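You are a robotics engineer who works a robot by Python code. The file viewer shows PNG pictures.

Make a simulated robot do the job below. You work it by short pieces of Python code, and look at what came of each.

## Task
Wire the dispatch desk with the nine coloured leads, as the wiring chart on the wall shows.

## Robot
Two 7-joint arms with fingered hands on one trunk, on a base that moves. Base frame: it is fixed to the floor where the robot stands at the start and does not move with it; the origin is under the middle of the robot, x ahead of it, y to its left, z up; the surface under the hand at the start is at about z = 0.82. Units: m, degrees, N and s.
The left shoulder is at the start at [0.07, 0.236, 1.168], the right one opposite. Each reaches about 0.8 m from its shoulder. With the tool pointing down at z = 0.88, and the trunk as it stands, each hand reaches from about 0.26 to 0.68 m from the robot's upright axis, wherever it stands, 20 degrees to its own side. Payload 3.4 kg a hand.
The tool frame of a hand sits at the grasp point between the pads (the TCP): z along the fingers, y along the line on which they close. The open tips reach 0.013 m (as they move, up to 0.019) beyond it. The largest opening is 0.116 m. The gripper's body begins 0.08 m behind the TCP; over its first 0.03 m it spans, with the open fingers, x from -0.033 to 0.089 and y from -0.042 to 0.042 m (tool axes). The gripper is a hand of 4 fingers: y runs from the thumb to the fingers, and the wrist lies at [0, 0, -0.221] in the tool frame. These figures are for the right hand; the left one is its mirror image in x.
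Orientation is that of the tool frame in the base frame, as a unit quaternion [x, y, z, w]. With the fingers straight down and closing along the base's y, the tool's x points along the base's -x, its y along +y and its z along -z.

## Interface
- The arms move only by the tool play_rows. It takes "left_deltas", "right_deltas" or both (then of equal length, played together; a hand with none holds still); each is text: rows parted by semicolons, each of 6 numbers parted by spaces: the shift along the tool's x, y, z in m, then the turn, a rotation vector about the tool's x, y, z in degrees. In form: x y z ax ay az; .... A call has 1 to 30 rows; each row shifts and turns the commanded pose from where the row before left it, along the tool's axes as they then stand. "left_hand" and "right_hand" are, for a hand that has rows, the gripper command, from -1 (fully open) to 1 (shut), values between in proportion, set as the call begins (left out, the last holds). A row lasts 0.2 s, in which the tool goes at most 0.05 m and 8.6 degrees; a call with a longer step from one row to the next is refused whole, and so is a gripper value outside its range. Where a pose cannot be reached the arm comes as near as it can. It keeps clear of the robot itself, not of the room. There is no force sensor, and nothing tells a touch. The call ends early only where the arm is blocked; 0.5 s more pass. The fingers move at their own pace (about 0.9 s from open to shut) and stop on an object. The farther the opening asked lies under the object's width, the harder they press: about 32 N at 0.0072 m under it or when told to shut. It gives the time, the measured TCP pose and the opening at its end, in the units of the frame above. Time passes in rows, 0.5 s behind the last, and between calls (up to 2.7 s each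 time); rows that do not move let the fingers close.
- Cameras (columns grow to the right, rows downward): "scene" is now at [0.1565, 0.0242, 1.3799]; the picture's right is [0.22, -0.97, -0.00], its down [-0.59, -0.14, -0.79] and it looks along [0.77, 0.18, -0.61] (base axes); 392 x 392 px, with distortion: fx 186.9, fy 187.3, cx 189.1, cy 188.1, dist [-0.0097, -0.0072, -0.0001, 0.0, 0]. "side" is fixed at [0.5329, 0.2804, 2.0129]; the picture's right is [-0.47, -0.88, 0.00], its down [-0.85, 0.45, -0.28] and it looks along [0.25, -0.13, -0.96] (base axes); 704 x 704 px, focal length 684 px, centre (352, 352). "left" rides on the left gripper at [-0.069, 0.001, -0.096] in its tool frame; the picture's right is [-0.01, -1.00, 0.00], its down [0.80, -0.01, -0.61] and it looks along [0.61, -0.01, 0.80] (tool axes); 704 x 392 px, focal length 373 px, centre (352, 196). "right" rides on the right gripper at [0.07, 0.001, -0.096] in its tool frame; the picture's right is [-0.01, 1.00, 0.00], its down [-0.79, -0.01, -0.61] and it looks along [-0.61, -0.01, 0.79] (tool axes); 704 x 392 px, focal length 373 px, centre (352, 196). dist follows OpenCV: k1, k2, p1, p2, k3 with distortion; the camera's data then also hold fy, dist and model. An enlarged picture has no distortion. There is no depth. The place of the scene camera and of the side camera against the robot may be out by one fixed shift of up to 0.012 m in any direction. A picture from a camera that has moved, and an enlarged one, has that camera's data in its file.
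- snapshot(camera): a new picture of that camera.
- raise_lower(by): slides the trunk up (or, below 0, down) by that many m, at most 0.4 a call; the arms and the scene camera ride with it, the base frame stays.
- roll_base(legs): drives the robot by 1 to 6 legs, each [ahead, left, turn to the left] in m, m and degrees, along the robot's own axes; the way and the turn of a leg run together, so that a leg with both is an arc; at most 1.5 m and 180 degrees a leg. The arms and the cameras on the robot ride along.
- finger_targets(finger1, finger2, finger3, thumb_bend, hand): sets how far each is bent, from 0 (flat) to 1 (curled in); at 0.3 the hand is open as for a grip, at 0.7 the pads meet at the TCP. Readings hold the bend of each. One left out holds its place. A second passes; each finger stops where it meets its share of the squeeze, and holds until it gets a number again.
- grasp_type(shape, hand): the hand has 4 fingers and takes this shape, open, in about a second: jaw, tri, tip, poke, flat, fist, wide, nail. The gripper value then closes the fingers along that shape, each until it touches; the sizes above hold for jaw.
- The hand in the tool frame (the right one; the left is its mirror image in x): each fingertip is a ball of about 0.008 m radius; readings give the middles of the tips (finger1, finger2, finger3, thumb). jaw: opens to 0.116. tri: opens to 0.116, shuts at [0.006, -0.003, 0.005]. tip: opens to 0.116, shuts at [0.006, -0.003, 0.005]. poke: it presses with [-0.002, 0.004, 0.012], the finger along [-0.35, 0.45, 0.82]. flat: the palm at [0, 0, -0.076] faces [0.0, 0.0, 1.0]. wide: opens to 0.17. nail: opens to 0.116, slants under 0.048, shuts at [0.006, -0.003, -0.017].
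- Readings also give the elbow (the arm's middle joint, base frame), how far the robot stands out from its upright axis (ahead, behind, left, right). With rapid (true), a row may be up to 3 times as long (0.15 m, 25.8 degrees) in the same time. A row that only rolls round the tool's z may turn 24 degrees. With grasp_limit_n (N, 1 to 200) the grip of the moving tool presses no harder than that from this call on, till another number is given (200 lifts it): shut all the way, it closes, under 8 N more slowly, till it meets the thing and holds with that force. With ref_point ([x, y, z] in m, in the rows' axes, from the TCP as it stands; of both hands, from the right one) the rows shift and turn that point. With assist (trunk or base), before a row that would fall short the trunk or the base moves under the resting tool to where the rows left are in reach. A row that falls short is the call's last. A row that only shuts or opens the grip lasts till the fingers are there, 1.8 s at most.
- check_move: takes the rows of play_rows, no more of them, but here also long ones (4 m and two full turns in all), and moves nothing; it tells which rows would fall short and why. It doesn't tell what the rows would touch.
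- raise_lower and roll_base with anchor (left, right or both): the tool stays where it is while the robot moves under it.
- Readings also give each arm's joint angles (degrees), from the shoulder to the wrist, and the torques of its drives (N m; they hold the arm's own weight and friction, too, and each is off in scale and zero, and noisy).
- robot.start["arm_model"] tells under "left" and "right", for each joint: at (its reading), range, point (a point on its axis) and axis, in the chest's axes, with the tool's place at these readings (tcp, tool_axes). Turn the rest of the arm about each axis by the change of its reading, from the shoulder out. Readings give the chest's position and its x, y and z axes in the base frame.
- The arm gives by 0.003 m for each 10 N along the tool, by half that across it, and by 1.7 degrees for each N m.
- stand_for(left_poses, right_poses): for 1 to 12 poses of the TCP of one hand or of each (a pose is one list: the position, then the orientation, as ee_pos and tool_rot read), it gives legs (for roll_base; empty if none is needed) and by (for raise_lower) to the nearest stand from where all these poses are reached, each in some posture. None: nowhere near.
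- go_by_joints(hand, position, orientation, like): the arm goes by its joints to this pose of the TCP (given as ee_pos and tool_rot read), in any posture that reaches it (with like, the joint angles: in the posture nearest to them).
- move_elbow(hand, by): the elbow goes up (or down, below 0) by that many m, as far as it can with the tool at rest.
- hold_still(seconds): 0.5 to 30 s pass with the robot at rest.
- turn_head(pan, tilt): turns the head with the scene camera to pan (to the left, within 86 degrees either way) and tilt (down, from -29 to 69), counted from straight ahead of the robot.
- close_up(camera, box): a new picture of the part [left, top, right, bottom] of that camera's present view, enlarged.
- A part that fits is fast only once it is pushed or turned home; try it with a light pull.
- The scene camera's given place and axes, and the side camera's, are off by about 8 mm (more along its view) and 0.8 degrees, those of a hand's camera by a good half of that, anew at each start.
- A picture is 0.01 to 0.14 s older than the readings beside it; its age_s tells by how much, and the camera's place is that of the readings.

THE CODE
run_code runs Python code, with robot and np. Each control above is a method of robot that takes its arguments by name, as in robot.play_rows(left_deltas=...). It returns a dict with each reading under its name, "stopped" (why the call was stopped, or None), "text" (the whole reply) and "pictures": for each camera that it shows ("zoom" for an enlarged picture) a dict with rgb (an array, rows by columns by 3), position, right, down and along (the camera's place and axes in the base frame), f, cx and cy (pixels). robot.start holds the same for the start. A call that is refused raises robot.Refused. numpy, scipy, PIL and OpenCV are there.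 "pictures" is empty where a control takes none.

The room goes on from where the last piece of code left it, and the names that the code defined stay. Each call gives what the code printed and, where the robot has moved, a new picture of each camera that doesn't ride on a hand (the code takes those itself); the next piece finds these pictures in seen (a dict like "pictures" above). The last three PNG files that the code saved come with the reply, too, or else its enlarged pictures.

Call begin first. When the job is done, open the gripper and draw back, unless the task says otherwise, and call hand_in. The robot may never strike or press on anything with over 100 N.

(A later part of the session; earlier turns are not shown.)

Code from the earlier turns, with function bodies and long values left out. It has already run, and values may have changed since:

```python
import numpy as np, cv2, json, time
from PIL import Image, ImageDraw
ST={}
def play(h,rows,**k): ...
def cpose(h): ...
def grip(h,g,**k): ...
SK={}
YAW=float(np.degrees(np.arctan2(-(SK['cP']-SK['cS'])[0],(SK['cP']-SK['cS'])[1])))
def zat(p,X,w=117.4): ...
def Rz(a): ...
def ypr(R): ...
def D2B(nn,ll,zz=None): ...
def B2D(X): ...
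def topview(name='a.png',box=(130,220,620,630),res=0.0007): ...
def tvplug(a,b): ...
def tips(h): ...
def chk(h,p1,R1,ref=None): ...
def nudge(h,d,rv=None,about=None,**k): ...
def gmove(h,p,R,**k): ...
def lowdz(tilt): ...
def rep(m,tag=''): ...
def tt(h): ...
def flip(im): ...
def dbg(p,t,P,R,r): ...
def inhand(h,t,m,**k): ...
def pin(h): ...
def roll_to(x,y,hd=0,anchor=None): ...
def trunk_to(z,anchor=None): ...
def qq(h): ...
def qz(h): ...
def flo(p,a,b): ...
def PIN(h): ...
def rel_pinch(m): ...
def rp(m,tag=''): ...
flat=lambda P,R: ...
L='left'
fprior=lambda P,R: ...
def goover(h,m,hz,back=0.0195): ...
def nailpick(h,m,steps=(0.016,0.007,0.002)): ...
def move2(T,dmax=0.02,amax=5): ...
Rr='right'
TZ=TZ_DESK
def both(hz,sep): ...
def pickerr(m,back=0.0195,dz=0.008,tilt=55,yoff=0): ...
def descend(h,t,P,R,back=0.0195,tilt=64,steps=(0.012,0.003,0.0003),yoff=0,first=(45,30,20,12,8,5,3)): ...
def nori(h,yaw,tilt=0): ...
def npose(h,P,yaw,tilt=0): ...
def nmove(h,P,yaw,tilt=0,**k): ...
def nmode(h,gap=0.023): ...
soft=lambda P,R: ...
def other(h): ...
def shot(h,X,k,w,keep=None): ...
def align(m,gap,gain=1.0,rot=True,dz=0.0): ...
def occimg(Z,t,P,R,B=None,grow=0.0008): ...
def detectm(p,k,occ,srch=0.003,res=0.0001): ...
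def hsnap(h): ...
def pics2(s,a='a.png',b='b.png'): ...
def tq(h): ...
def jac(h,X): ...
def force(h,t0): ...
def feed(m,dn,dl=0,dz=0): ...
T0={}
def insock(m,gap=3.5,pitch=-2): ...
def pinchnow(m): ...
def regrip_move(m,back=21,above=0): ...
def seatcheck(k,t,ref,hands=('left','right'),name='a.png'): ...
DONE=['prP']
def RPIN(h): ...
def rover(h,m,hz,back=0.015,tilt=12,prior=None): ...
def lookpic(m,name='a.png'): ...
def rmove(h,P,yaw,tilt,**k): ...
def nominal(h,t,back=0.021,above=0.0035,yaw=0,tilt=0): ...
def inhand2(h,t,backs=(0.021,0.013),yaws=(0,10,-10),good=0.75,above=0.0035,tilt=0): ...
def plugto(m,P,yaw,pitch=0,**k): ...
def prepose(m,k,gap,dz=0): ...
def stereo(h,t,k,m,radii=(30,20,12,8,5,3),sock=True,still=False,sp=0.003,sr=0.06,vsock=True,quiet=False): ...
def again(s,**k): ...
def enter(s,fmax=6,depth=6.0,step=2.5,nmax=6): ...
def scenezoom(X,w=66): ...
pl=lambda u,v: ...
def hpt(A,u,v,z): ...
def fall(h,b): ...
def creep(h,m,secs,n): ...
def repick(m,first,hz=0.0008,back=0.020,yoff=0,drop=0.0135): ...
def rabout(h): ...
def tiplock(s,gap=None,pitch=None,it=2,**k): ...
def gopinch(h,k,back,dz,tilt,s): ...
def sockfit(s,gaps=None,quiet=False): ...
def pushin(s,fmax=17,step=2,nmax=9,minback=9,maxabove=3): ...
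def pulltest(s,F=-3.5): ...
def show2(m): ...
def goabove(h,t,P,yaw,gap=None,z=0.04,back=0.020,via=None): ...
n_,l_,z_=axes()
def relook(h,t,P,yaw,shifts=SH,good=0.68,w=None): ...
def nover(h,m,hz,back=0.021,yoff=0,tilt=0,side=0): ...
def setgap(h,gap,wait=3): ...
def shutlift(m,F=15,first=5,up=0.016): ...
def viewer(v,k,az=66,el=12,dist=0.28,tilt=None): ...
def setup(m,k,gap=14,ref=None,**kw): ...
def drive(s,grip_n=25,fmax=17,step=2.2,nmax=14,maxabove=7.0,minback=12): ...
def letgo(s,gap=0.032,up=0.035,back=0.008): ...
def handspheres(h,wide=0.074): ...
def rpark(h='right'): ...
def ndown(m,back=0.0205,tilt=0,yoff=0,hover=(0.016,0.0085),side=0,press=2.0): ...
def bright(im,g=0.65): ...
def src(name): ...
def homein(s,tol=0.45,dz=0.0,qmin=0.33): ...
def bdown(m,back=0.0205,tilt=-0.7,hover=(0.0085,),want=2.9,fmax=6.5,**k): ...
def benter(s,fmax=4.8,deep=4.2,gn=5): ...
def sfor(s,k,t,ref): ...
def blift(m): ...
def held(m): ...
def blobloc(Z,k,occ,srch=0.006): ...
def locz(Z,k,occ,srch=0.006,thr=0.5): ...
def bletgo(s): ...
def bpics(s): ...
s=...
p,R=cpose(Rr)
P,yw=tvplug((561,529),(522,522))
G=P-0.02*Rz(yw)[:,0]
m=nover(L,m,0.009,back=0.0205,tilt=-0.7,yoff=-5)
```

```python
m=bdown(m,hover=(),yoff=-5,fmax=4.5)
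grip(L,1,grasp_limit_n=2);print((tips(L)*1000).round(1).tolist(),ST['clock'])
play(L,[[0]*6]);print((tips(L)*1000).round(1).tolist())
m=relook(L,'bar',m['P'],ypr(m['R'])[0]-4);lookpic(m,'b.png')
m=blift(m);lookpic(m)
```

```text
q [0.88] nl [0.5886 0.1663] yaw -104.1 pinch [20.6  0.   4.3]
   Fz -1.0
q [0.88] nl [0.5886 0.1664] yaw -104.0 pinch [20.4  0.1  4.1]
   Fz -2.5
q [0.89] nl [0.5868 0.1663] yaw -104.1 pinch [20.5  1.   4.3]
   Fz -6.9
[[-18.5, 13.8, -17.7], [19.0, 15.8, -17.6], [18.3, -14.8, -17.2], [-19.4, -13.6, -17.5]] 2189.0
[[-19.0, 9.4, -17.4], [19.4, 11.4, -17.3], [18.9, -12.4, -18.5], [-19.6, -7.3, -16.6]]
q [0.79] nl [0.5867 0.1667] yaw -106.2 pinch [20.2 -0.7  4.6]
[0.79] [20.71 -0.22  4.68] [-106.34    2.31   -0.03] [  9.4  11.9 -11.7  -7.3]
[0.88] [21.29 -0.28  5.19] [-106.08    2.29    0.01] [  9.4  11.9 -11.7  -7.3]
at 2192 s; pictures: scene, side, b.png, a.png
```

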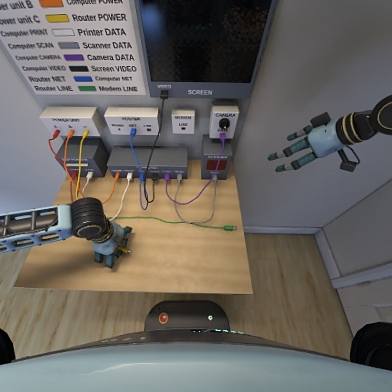

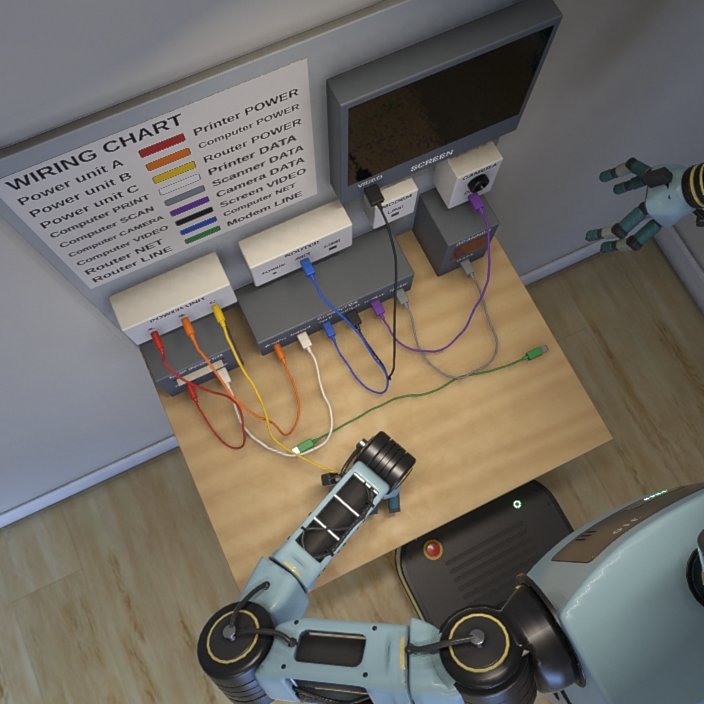

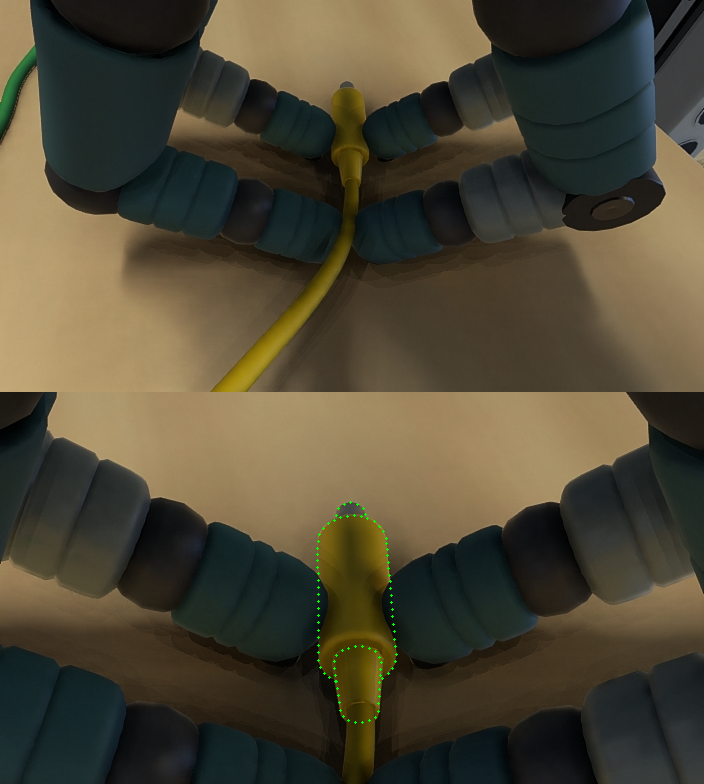

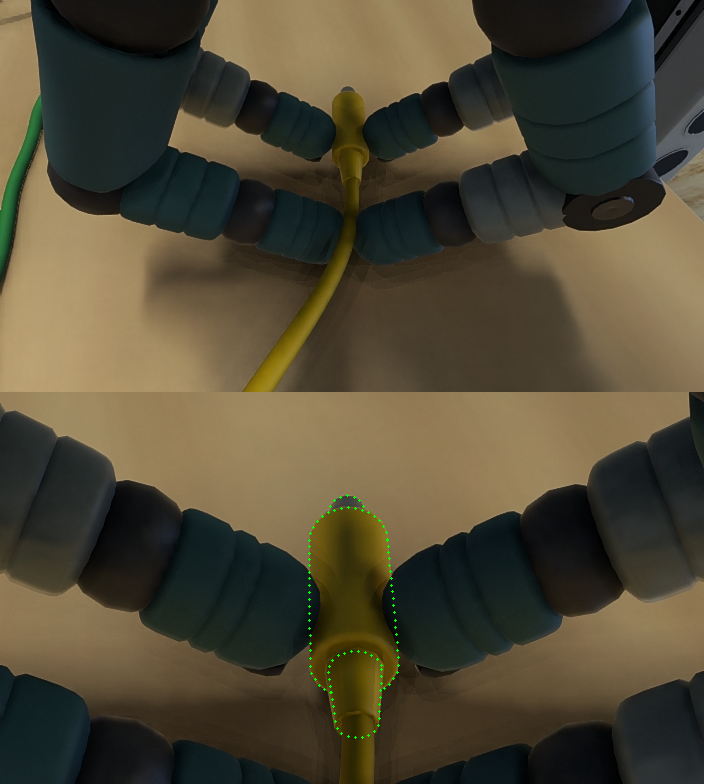

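```python
plugto(m,D2B(0.62,0.175,0.91),-95,quiet=True,dmax=0.03)
plugto(m,D2B(0.70,0.20,1.0),-60,quiet=True,dmax=0.03)
plugto(m,D2B(0.79,0.225,1.04),-20,quiet=True,dmax=0.03)
plugto(m,D2B(0.87,0.228,1.03),YAW,quiet=True,dmax=0.03)
m=held(m)
s=setup(m,'rP',gap=14,ref='rL',az=68,el=15,dist=0.34,tilt=30)
pics2(s)
```

```text
2198.5 [0.89] [21.75  0.14  6.12] [-3.21  3.39 -0.22] [  9.4  12.4 -11.7  -7.3]
viewer [0.849 0.016 1.053] [(36.3, 'modem', 0), (41.4, 'screen', 1)]
left [-2.1  0.6 -2. ] [-0.   0.1  0.3] [78, 35, -73, 70, 74, -91, -61]
right [ 0.5 -0.8  0.4] [-0.1  0.1  0.3] [70, 20, -61, 81, 75, -78, -105]
q [0.82, 0.81] sock 0.93 0.95 True tip [-14.   -1.    2.3] ypr [-0.2  1.1  0.1] pinch [20.9  0.2  5.1]
at 2203 s; pictures: scene, side, a.png, b.png
```

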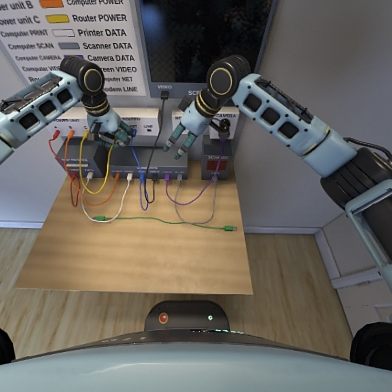

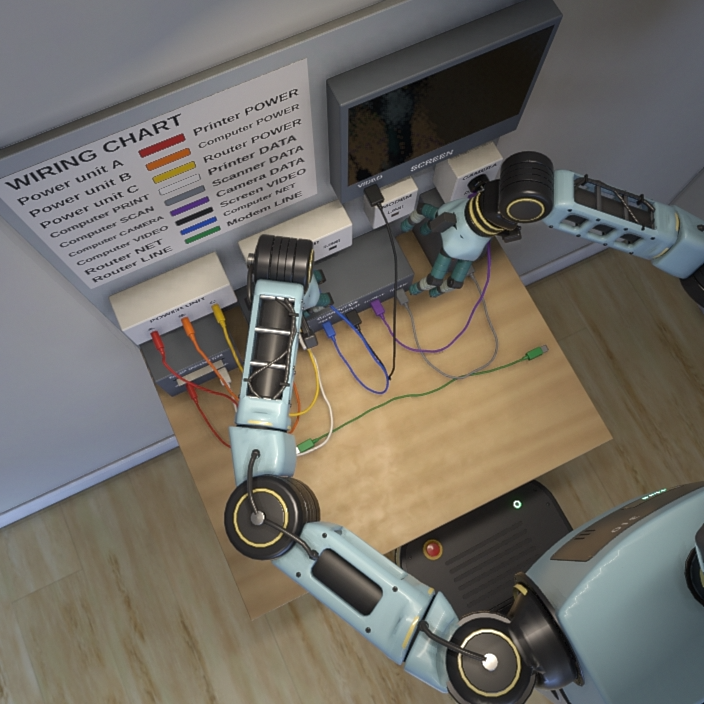

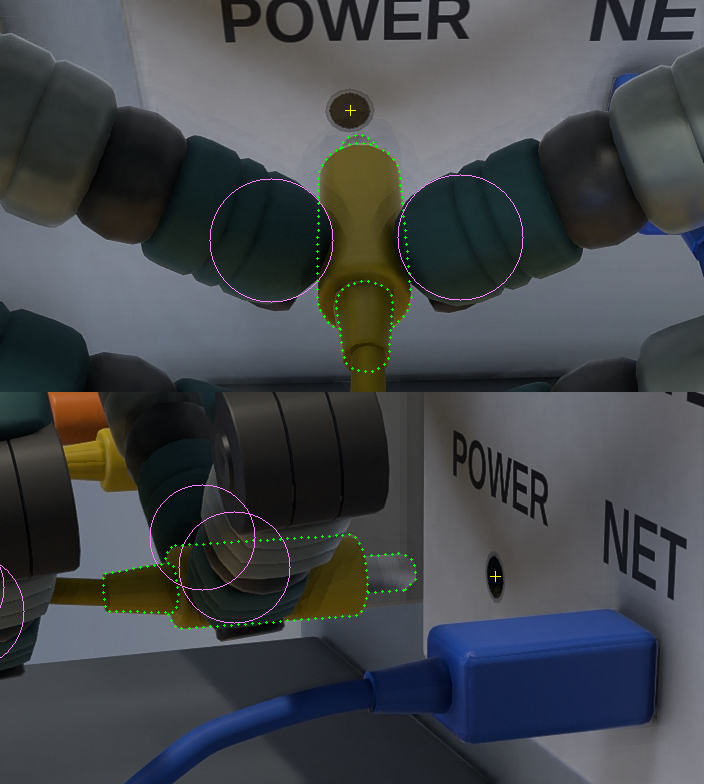

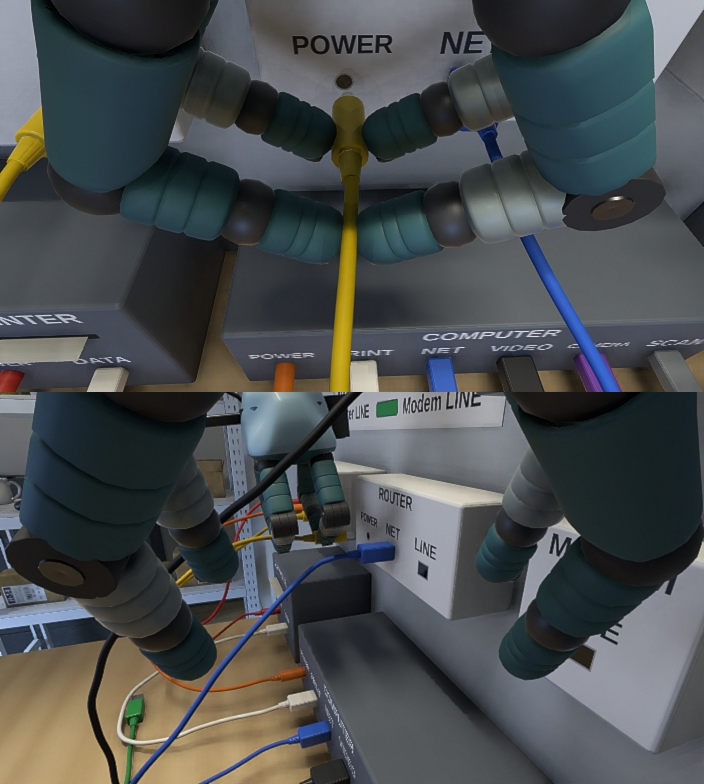

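```python
try:
    s=homein(s)
    s=benter(s)
    for i in range(2):
        if s['tip'][0]>3.3 or force(L,T0[L])[0]>7.5 or rel_pinch(s)[0]<17.5: break
        feed(s,1.5);s=sockfit(s)
finally: bpics(s)
```

```text
q [0.68, 0.79] sock 0.94 0.95 True tip [-9.1 -1.2 -0.2] ypr [ 0.4  0.  -0.1] pinch [20.1  0.2  4.8]
q [0.68, 0.72] sock 0.93 0.95 True tip [-3.1 -0.5 -0.4] ypr [ 0.1 -0.  -0.1] pinch [20.7  0.2  4.9]
q [0.69, 0.71] sock 0.92 0.94 True tip [-2.7  0.1 -0.2] ypr [ 0.1 -0.2 -0.1] pinch [20.1  0.2  4.6]
  fed 2.0 moved [ 2.5 -0.4  0.2] F [-0.1  0.2 -0.1]
q [0.78, 0.62] sock 0.8 False True tip [-1.1  0.2 -0.4] ypr [ 0.1  0.4 -0. ] pinch [20.3  0.2  4.4]
  fed 2.0 moved [ 2.3 -0.1  0.4] F [ 1.3  0.1 -0.6]
q [0.84, 0.83] depth 0.4 ypr [-0.3 -0.5  0. ] pinch [21.  -0.2  6.3] adc [-2.   1.2 -1.3]
  fed 2.0 moved [ 1.9  0.5 -0.7] F [ 3.5  0.1 -0.3]
q [0.85, 0.76] depth 2.0 ypr [0.2 0.1 0. ] pinch [20.9 -0.2  6.5] adc [-1.4  1.6 -0. ]
  fed 2.0 moved [0.3 0.4 2.5] F [ 4.9  0.3 -0.1]
q [0.83, 0.7] depth 2.5 ypr [-0.4  0.3 -0. ] pinch [20.5 -0.3  6.6] adc [-2.2  1.  -0.1]
  fed 1.5 moved [ 3.4  0.4 -1. ] F [ 4.  -0.2 -0.8]
q [0.56, 0.33] depth 3.6 ypr [-0.3  1.9 -0. ] pinch [17.8  0.2  7.4] adc [-0.9  1.5  1.4]
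at 2209 s; pictures: scene, side, a.png
```

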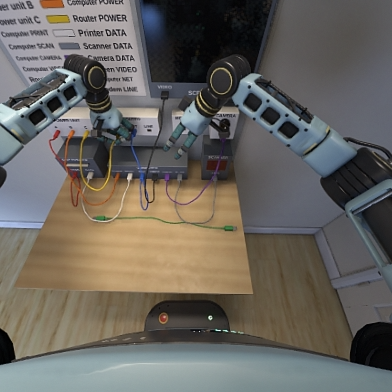

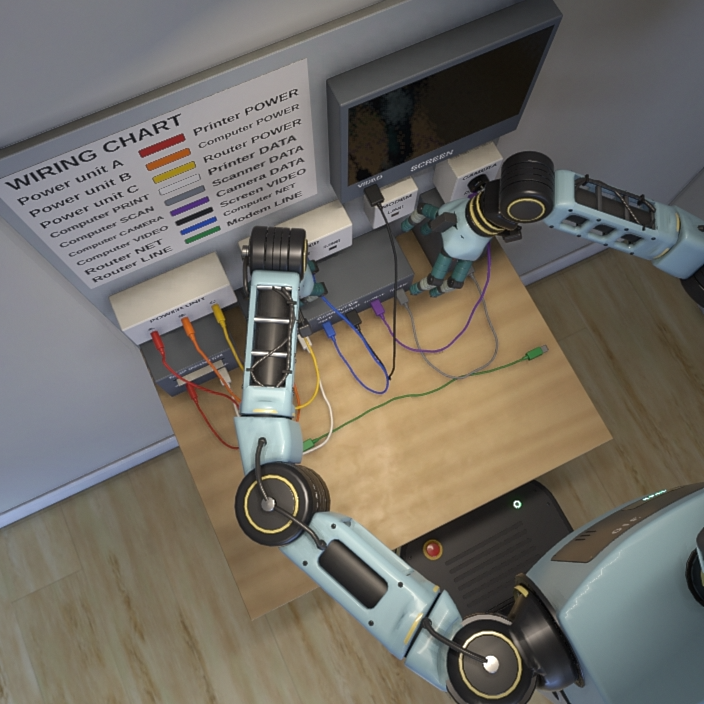

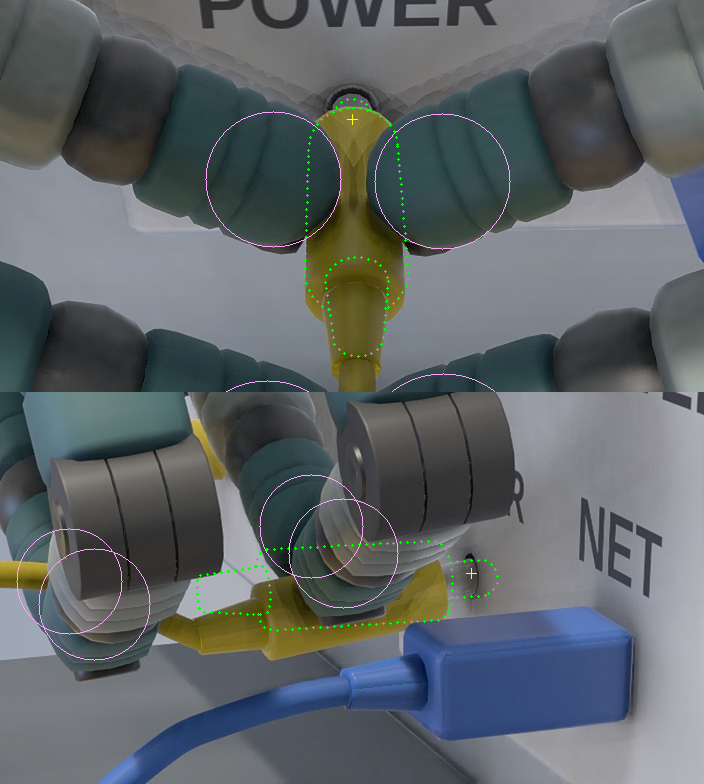

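```python
play(L,[[0]*6],grasp_limit_n=4)
for i in range(5): feed(s,-2.5,0,-0.3)
A=hsnap(L);Image.fromarray(bright(flip(A['rgb']) if A['down'][2]>0 else A['rgb'])).save('a.png')
V=hsnap(Rr);Z=zat(V,SK['rP']+[-0.03,0,-0.005],w=160);Image.fromarray(bright(flip(Z['rgb']) if V['down'][2]>0 else Z['rgb'])).save('b.png')
print((tips(L)*1000).round(1)[:,1])
```

```text
fed -2.5 moved [-2.4 -1.  -1.7] F [-1.6 -0.  -1.8]
  fed -2.5 moved [-4.1 -0.6  1.3] F [-0.4 -0.4 -2.2]
  fed -2.5 moved [-2.2  1.2 -2.1] F [-0.4  0.2 -0.5]
  fed -2.5 moved [-1.9  0.  -0.7] F [-0.6  0.3 -0.5]
  fed -2.5 moved [-2.4 -1.3 -0.8] F [ 0.  -0.1 -0.6]
[ 9.4  9.2 -7.9 -7.3]
at 2216 s; pictures: scene, side, a.png, b.png
```

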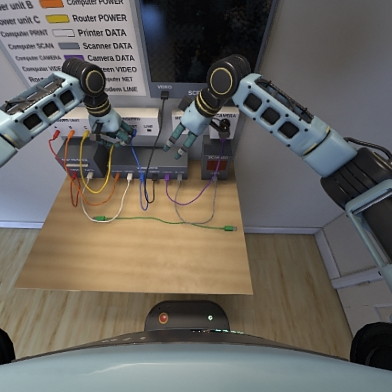

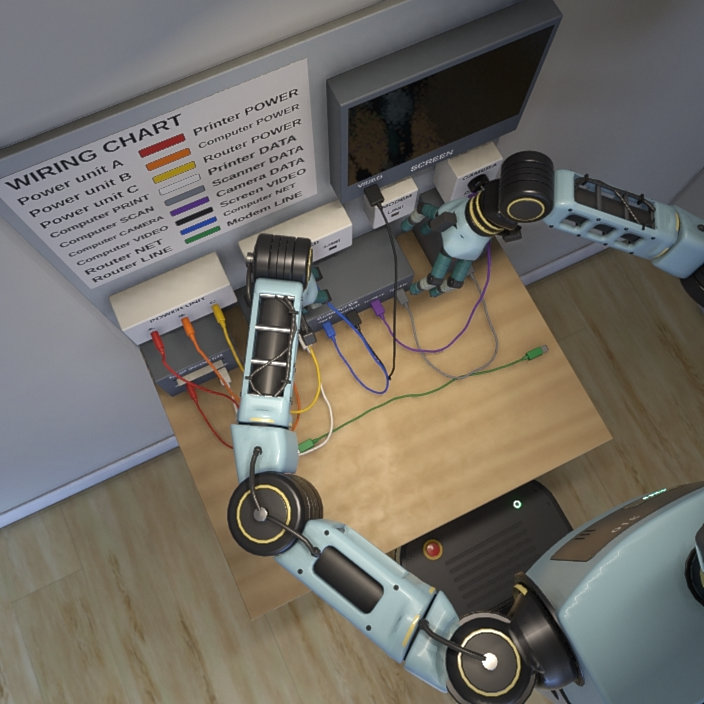

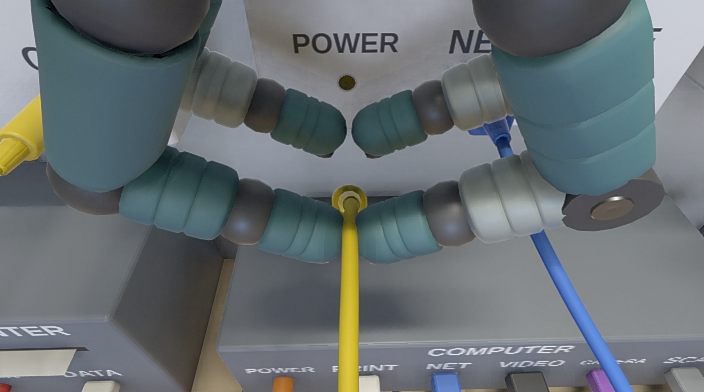

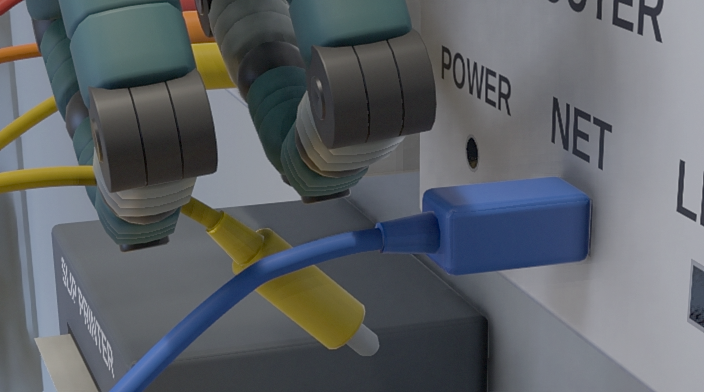

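```python
nmove(L,D2B(0.80,0.228,1.035),-15,quiet=True,dmax=0.02)
nmove(L,D2B(0.70,0.205,0.99),-60,quiet=True,dmax=0.025)
nmove(L,D2B(0.635,0.16,0.90),-100,quiet=True,dmax=0.025)
nmove(L,D2B(0.632,0.155,TZ+0.042),-102,quiet=True,dmax=0.012)
nmove(L,D2B(0.634,0.167,TZ+0.025),-102,quiet=True,dmax=0.005)
nmove(L,D2B(0.635,0.172,TZ+0.017),-102,quiet=True,dmax=0.004)
A=hsnap(L);Image.fromarray(bright(flip(A['rgb']) if A['down'][2]>0 else A['rgb'])).save('a.png')
```

```text
at 2227 s; pictures: scene, side, a.png
```

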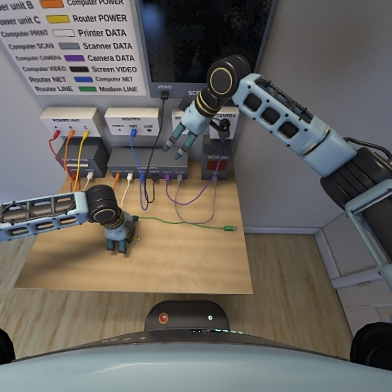

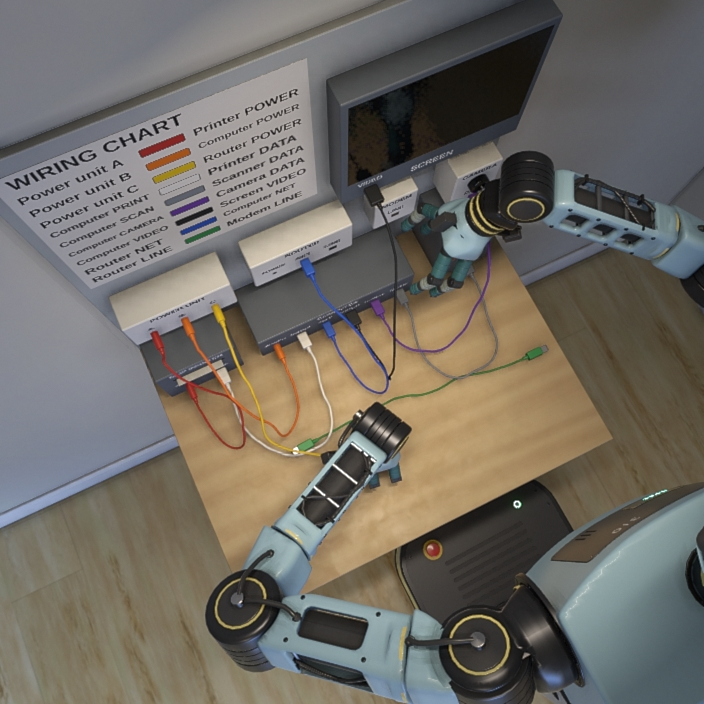

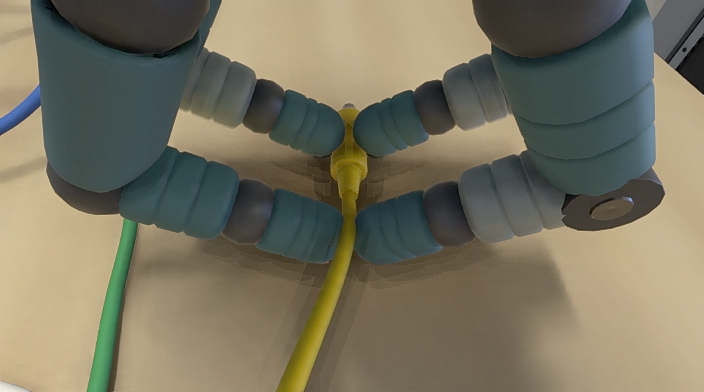

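```python
setgap(L,0.024)
m=relook(L,'bar',pin(L)+0.0205*Rz(-102)[:,0],-102);lookpic(m)
```

```text
q [0.84] nl [0.6203 0.154 ] yaw -107.4 pinch [18.7 -9.3 10.6]
at 2229 s; pictures: scene, side, a.png
```

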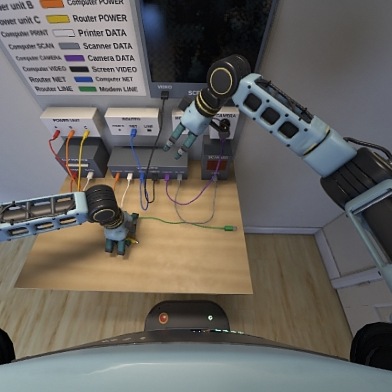

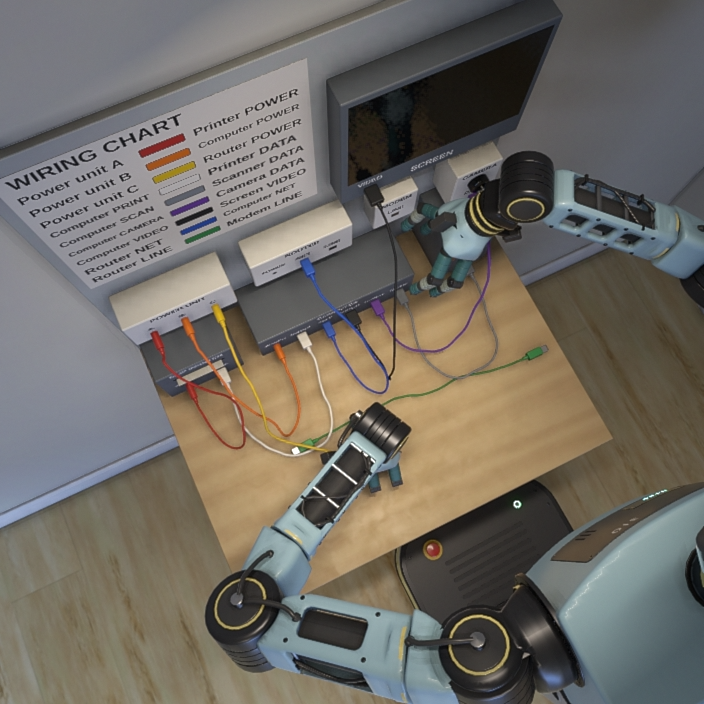

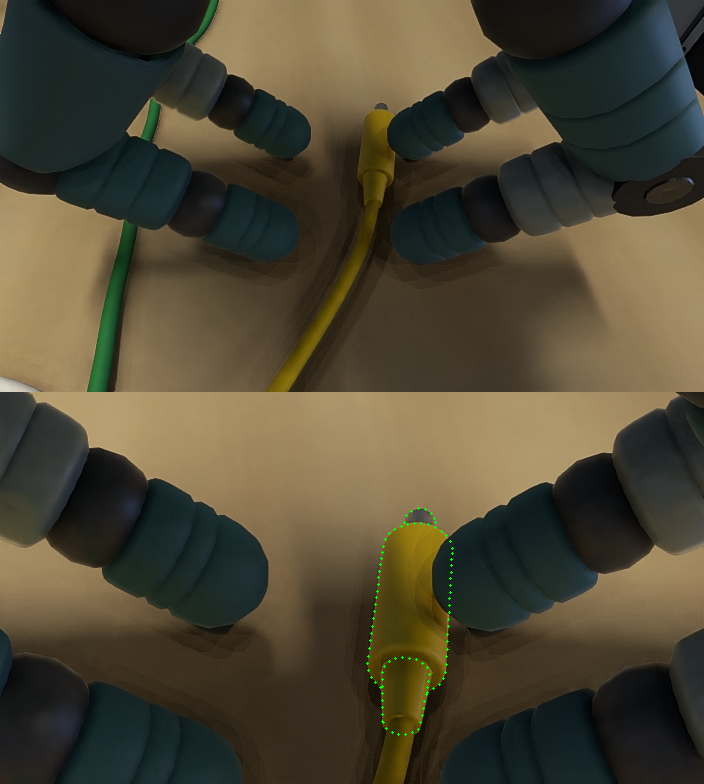

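```python
for i in range(3):
    m=nover(L,m,0.0105,back=0.0205,tilt=-1.2)
    if abs(rel_pinch(m)[1])<2.5: break
lookpic(m)
```

```text
q [0.85] nl [0.6201 0.1557] yaw -107.2 pinch [19.9 -0.3  9. ]
at 2230 s; pictures: scene, side, a.png
```

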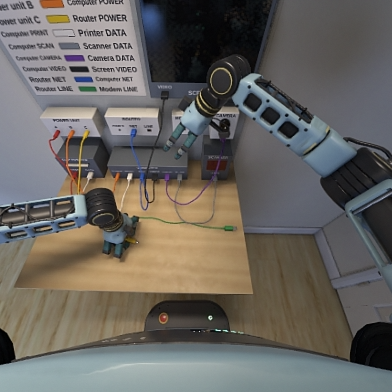

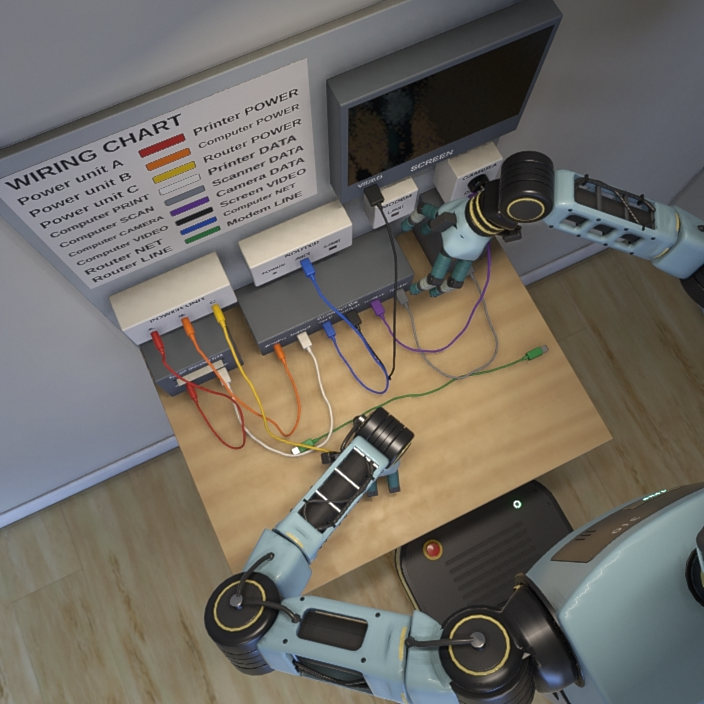

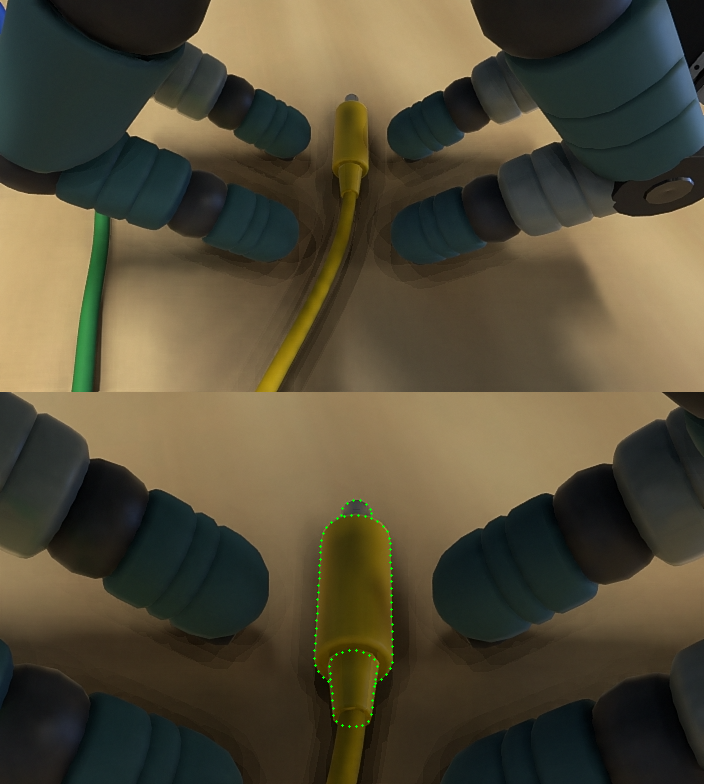

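```python
m=bdown(m,hover=(),tilt=-1.2,fmax=5)
grip(L,1,grasp_limit_n=2);print((tips(L)*1000).round(1).tolist(),ST['clock'])
play(L,[[0]*6]);print((tips(L)*1000).round(1).tolist())
m=relook(L,'bar',m['P'],ypr(m['R'])[0]);lookpic(m,'b.png')
m=blift(m);lookpic(m)
```

```text
q [0.88] nl [0.6201 0.1529] yaw -107.1 pinch [20.6 -0.4  4. ]
   Fz -2.6
q [0.88] nl [0.6201 0.1529] yaw -107.1 pinch [20.6 -0.2  3.8]
   Fz -4.1
q [0.86] nl [0.6205 0.1548] yaw -107.1 pinch [20.6 -0.1  3.8]
   Fz -7.1
[[-19.1, 9.2, -16.2], [18.6, 12.9, -17.0], [19.2, -13.2, -18.5], [-19.2, -6.3, -16.0]] 2232.9
[[-18.9, 9.0, -17.1], [19.1, 11.9, -18.0], [20.1, -12.1, -17.7], [-19.0, -8.2, -17.0]]
q [0.8] nl [0.6211 0.1528] yaw -106.1 pinch [21.1 -0.   3.8]
[0.78] [21.66 -0.32  5.23] [-106.47    0.89   -0.21] [  9.   11.9 -12.1  -8.2]
[0.85] [21.78 -0.32  5.38] [-106.27    0.83   -0.02] [  9.   11.9 -12.1  -8.2]
at 2236 s; pictures: scene, side, b.png, a.png
```

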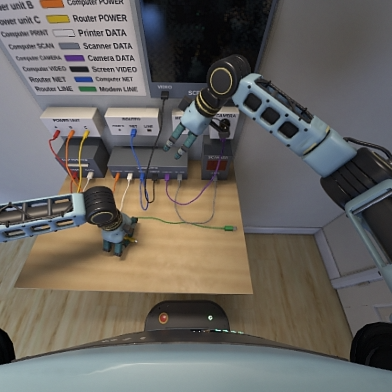

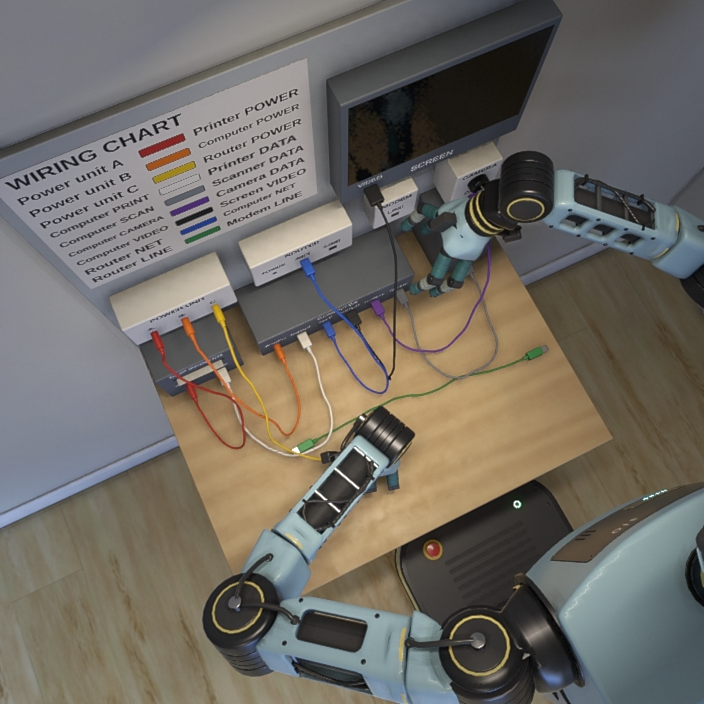

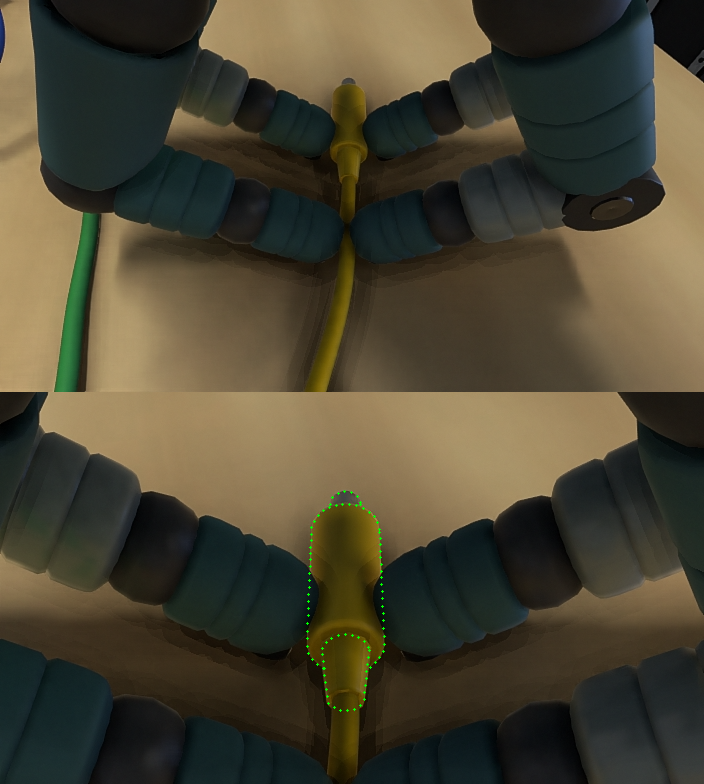

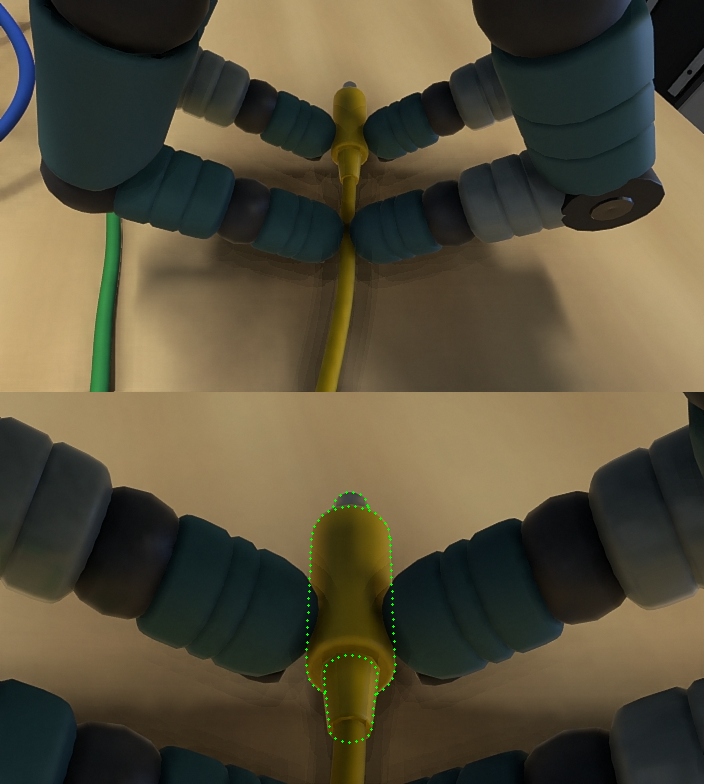

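```python
plugto(m,D2B(0.64,0.17,0.91),-95,quiet=True,dmax=0.03)
plugto(m,D2B(0.71,0.205,1.0),-60,quiet=True,dmax=0.035)
plugto(m,D2B(0.79,0.225,1.04),-20,quiet=True,dmax=0.035)
plugto(m,D2B(0.88,0.226,1.025),YAW,quiet=True,dmax=0.03)
m=held(m)
s=setup(m,'rP',gap=11,ref='rL',az=68,el=15,dist=0.34,tilt=30)
try: s=homein(s)
finally: bpics(s)
```

```text
2242.4 [0.86] [22.66 -0.31  6.33] [-3.16  3.21 -0.13] [  9.   11.9 -12.1  -8.2]
viewer [0.849 0.016 1.053] [(36.3, 'modem', 0), (41.4, 'screen', 1)]
left [-0.3  2.1 -2.1] [ 0.3 -0.   0. ] [79, 32, -74, 66, 76, -93, -61]
right [-0.5 -0.9 -0.1] [0.1 0.2 0.2] [70, 20, -61, 81, 75, -78, -105]
q [0.74, 0.75] sock 0.92 0.94 True tip [-12.7  -2.5   2.5] ypr [ 0.2  1.  -0.3] pinch [20.9 -0.3  4.5]
q [0.7, 0.72] sock 0.95 0.97 True tip [-8.1 -0.7 -1.1] ypr [-0.2 -0.3 -0.3] pinch [21.2 -0.3  4.7]
q [0.73, 0.66] sock 0.9 0.9 True tip [-2.8 -0.4  0.2] ypr [-0.4 -0.4 -0.2] pinch [20.6 -0.4  4.4]
at 2245 s; pictures: scene, side, a.png
```

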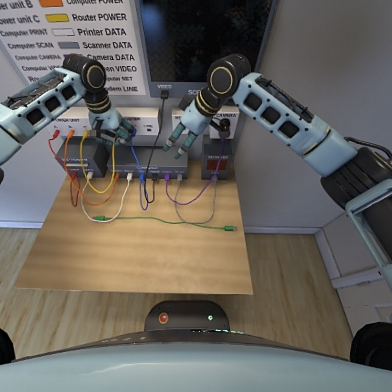

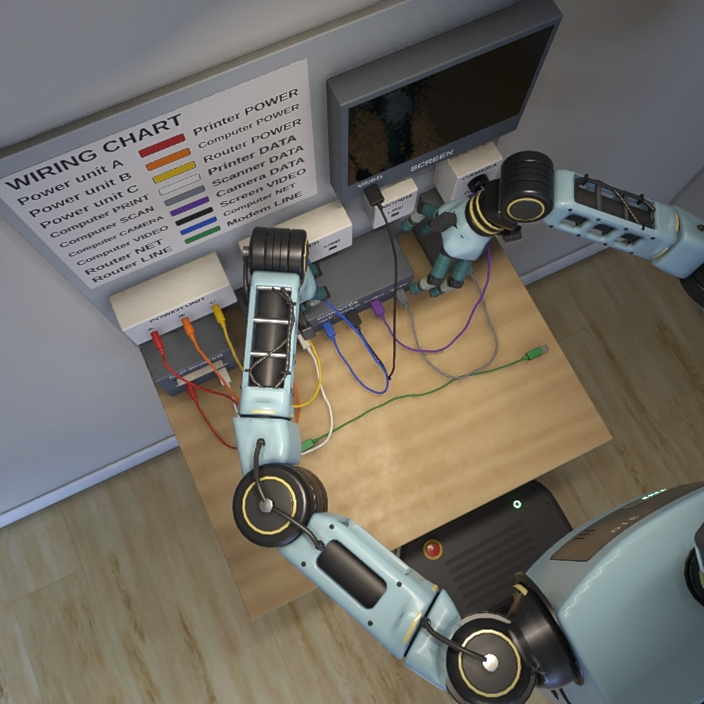

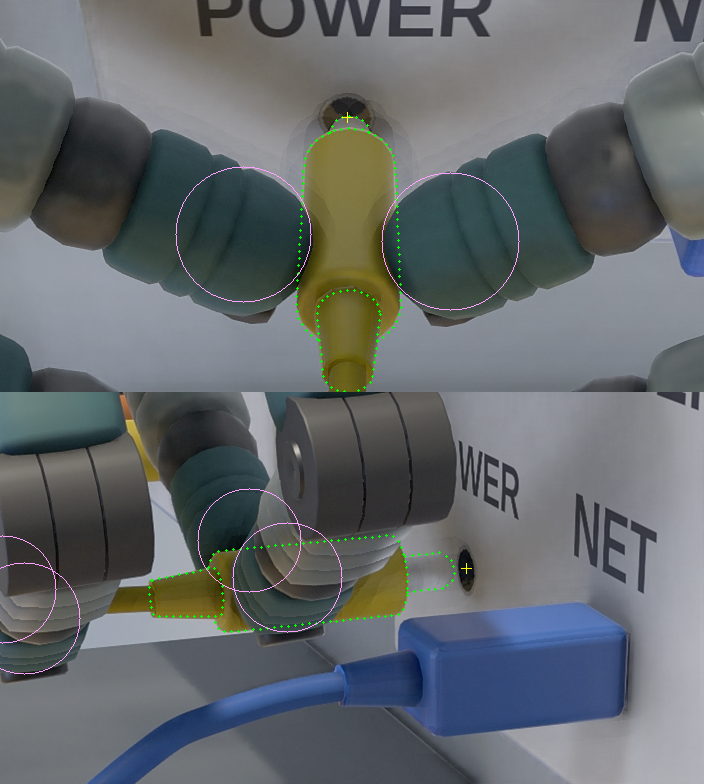

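```python
def benter(s,fmax=6.0,deep=3.4,gn=5):
    h=s['h'];T0[h]=tq(h);firm=False
    for i in range(9):
        out=s['tip'][0]<-0.3 and s['Z']['ok'];F=force(h,T0[h])
        if not firm and s['tip'][0]>-0.9: play(h,[[0]*6],grasp_limit_n=gn);firm=True
        dl,dz=(-0.6*s['tip'][1],-0.6*s['tip'][2]) if out else (0,-0.3 if s['tip'][0]>0.3 else 0)
        feed(s,2.2,dl,dz);F=force(h,T0[h])
        s=again(s,vsock=False) if s['tip'][0]+2.2<0.8 and F[0]<2 else sockfit(s)
        globals()['s']=s;r=rel_pinch(s)
        if F[0]>fmax or s['tip'][0]>deep: break
        if r[0]<17.5 or r[2]>7: print('SLIP');break
    return s
try: s=benter(s)
finally: bpics(s)
```

```text
fed 2.2 moved [ 2.8  2.  -0.8] F [ 0.2 -0.1 -0.2]
q [0.75, 0.5] sock 0.76 False True tip [-0.5 -0.2 -0.5] ypr [-0.6 -0.9 -0.2] pinch [21.8 -0.2  5.5]
  fed 2.2 moved [ 0.5 -1.3  1.3] F [ 1.3 -0.1  0.6]
q [0.84, 0.82] depth 0.7 ypr [-1.2  0.6 -0. ] pinch [21.3 -0.1  5.5] adc [-1.3  1.8 -0. ]
  fed 2.2 moved [2.4 0.9 1. ] F [4.  0.2 0.4]
q [0.82, 0.76] depth 2.8 ypr [-0.3  0.7 -0. ] pinch [21.3 -0.1  5.7] adc [0.1 2.1 0.6]
  fed 2.2 moved [ 1.5  0.8 -0.8] F [5.7 0.3 0.2]
q [0.86, 0.8] depth 3.6 ypr [-1.4  0.7 -0. ] pinch [20.7 -0.1  5.6] adc [-1.2  1.3 -1. ]
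at 2250 s; pictures: scene, side, a.png
```

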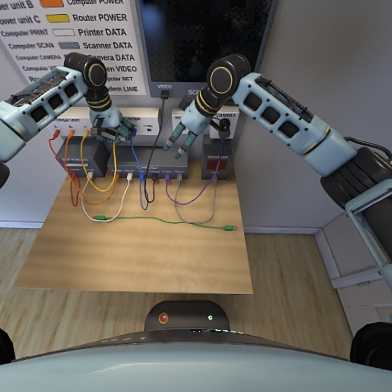

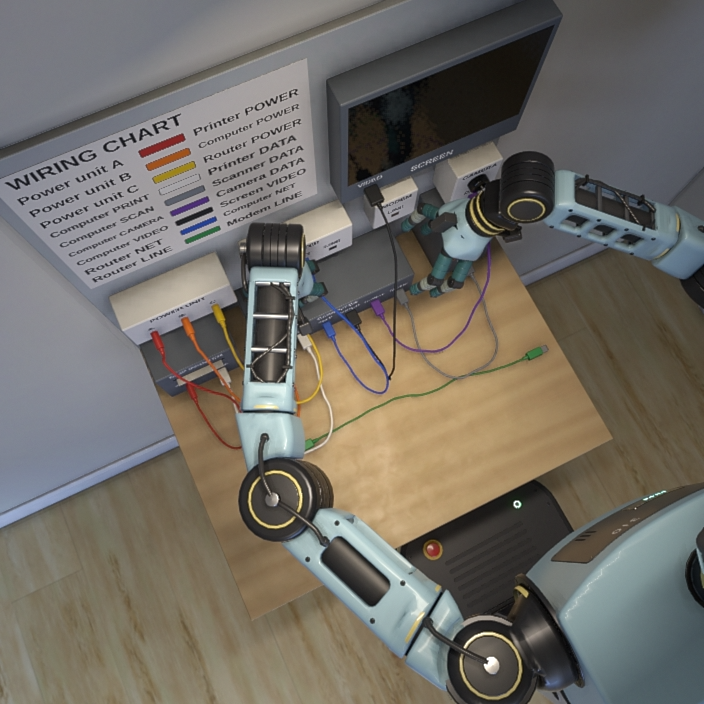

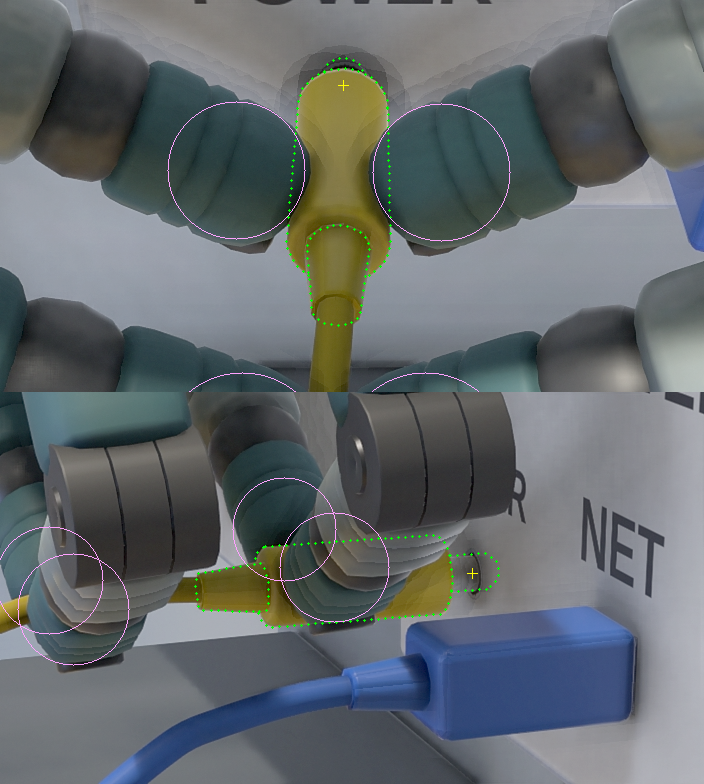

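```python
feed(s,-2.2,0,0)
setgap(L,0.016);print((tips(L)*1000).round(1)[:,1])
nudge(L,np.zeros(3),-np.radians(5)*n_,dmax=0.004,amax=2)
s=sockfit(s)
t0=tq(L)
if s['tip'][0]>2.5 and min(s['q'])>0.5:
    regrip_move(s,20.5,-1.2)
    s=sockfit(s);print(force(L,t0))
bpics(s)
```

```text
fed -2.2 moved [-0.3  0.1 -0.4] F [ 3.3  0.1 -0.4]
[ 15.9  16.1 -16.5 -16.2]
q [0.85, 0.88] depth 3.6 ypr [-1.7 -3.2  0.1] pinch [21.4  0.4  6.2] adc [-2.1  0.3  0.6]
  regrip move [ 1.3 -0.3 -7.4]
q [0.82, 0.72] depth 3.8 ypr [-1.7 -2.6  0.1] pinch [20.4  0.3 -2.1] adc [-0.7  1.7 -1.1]
[ 0.6  0.  -0.7]
at 2254 s; pictures: scene, side, a.png
```

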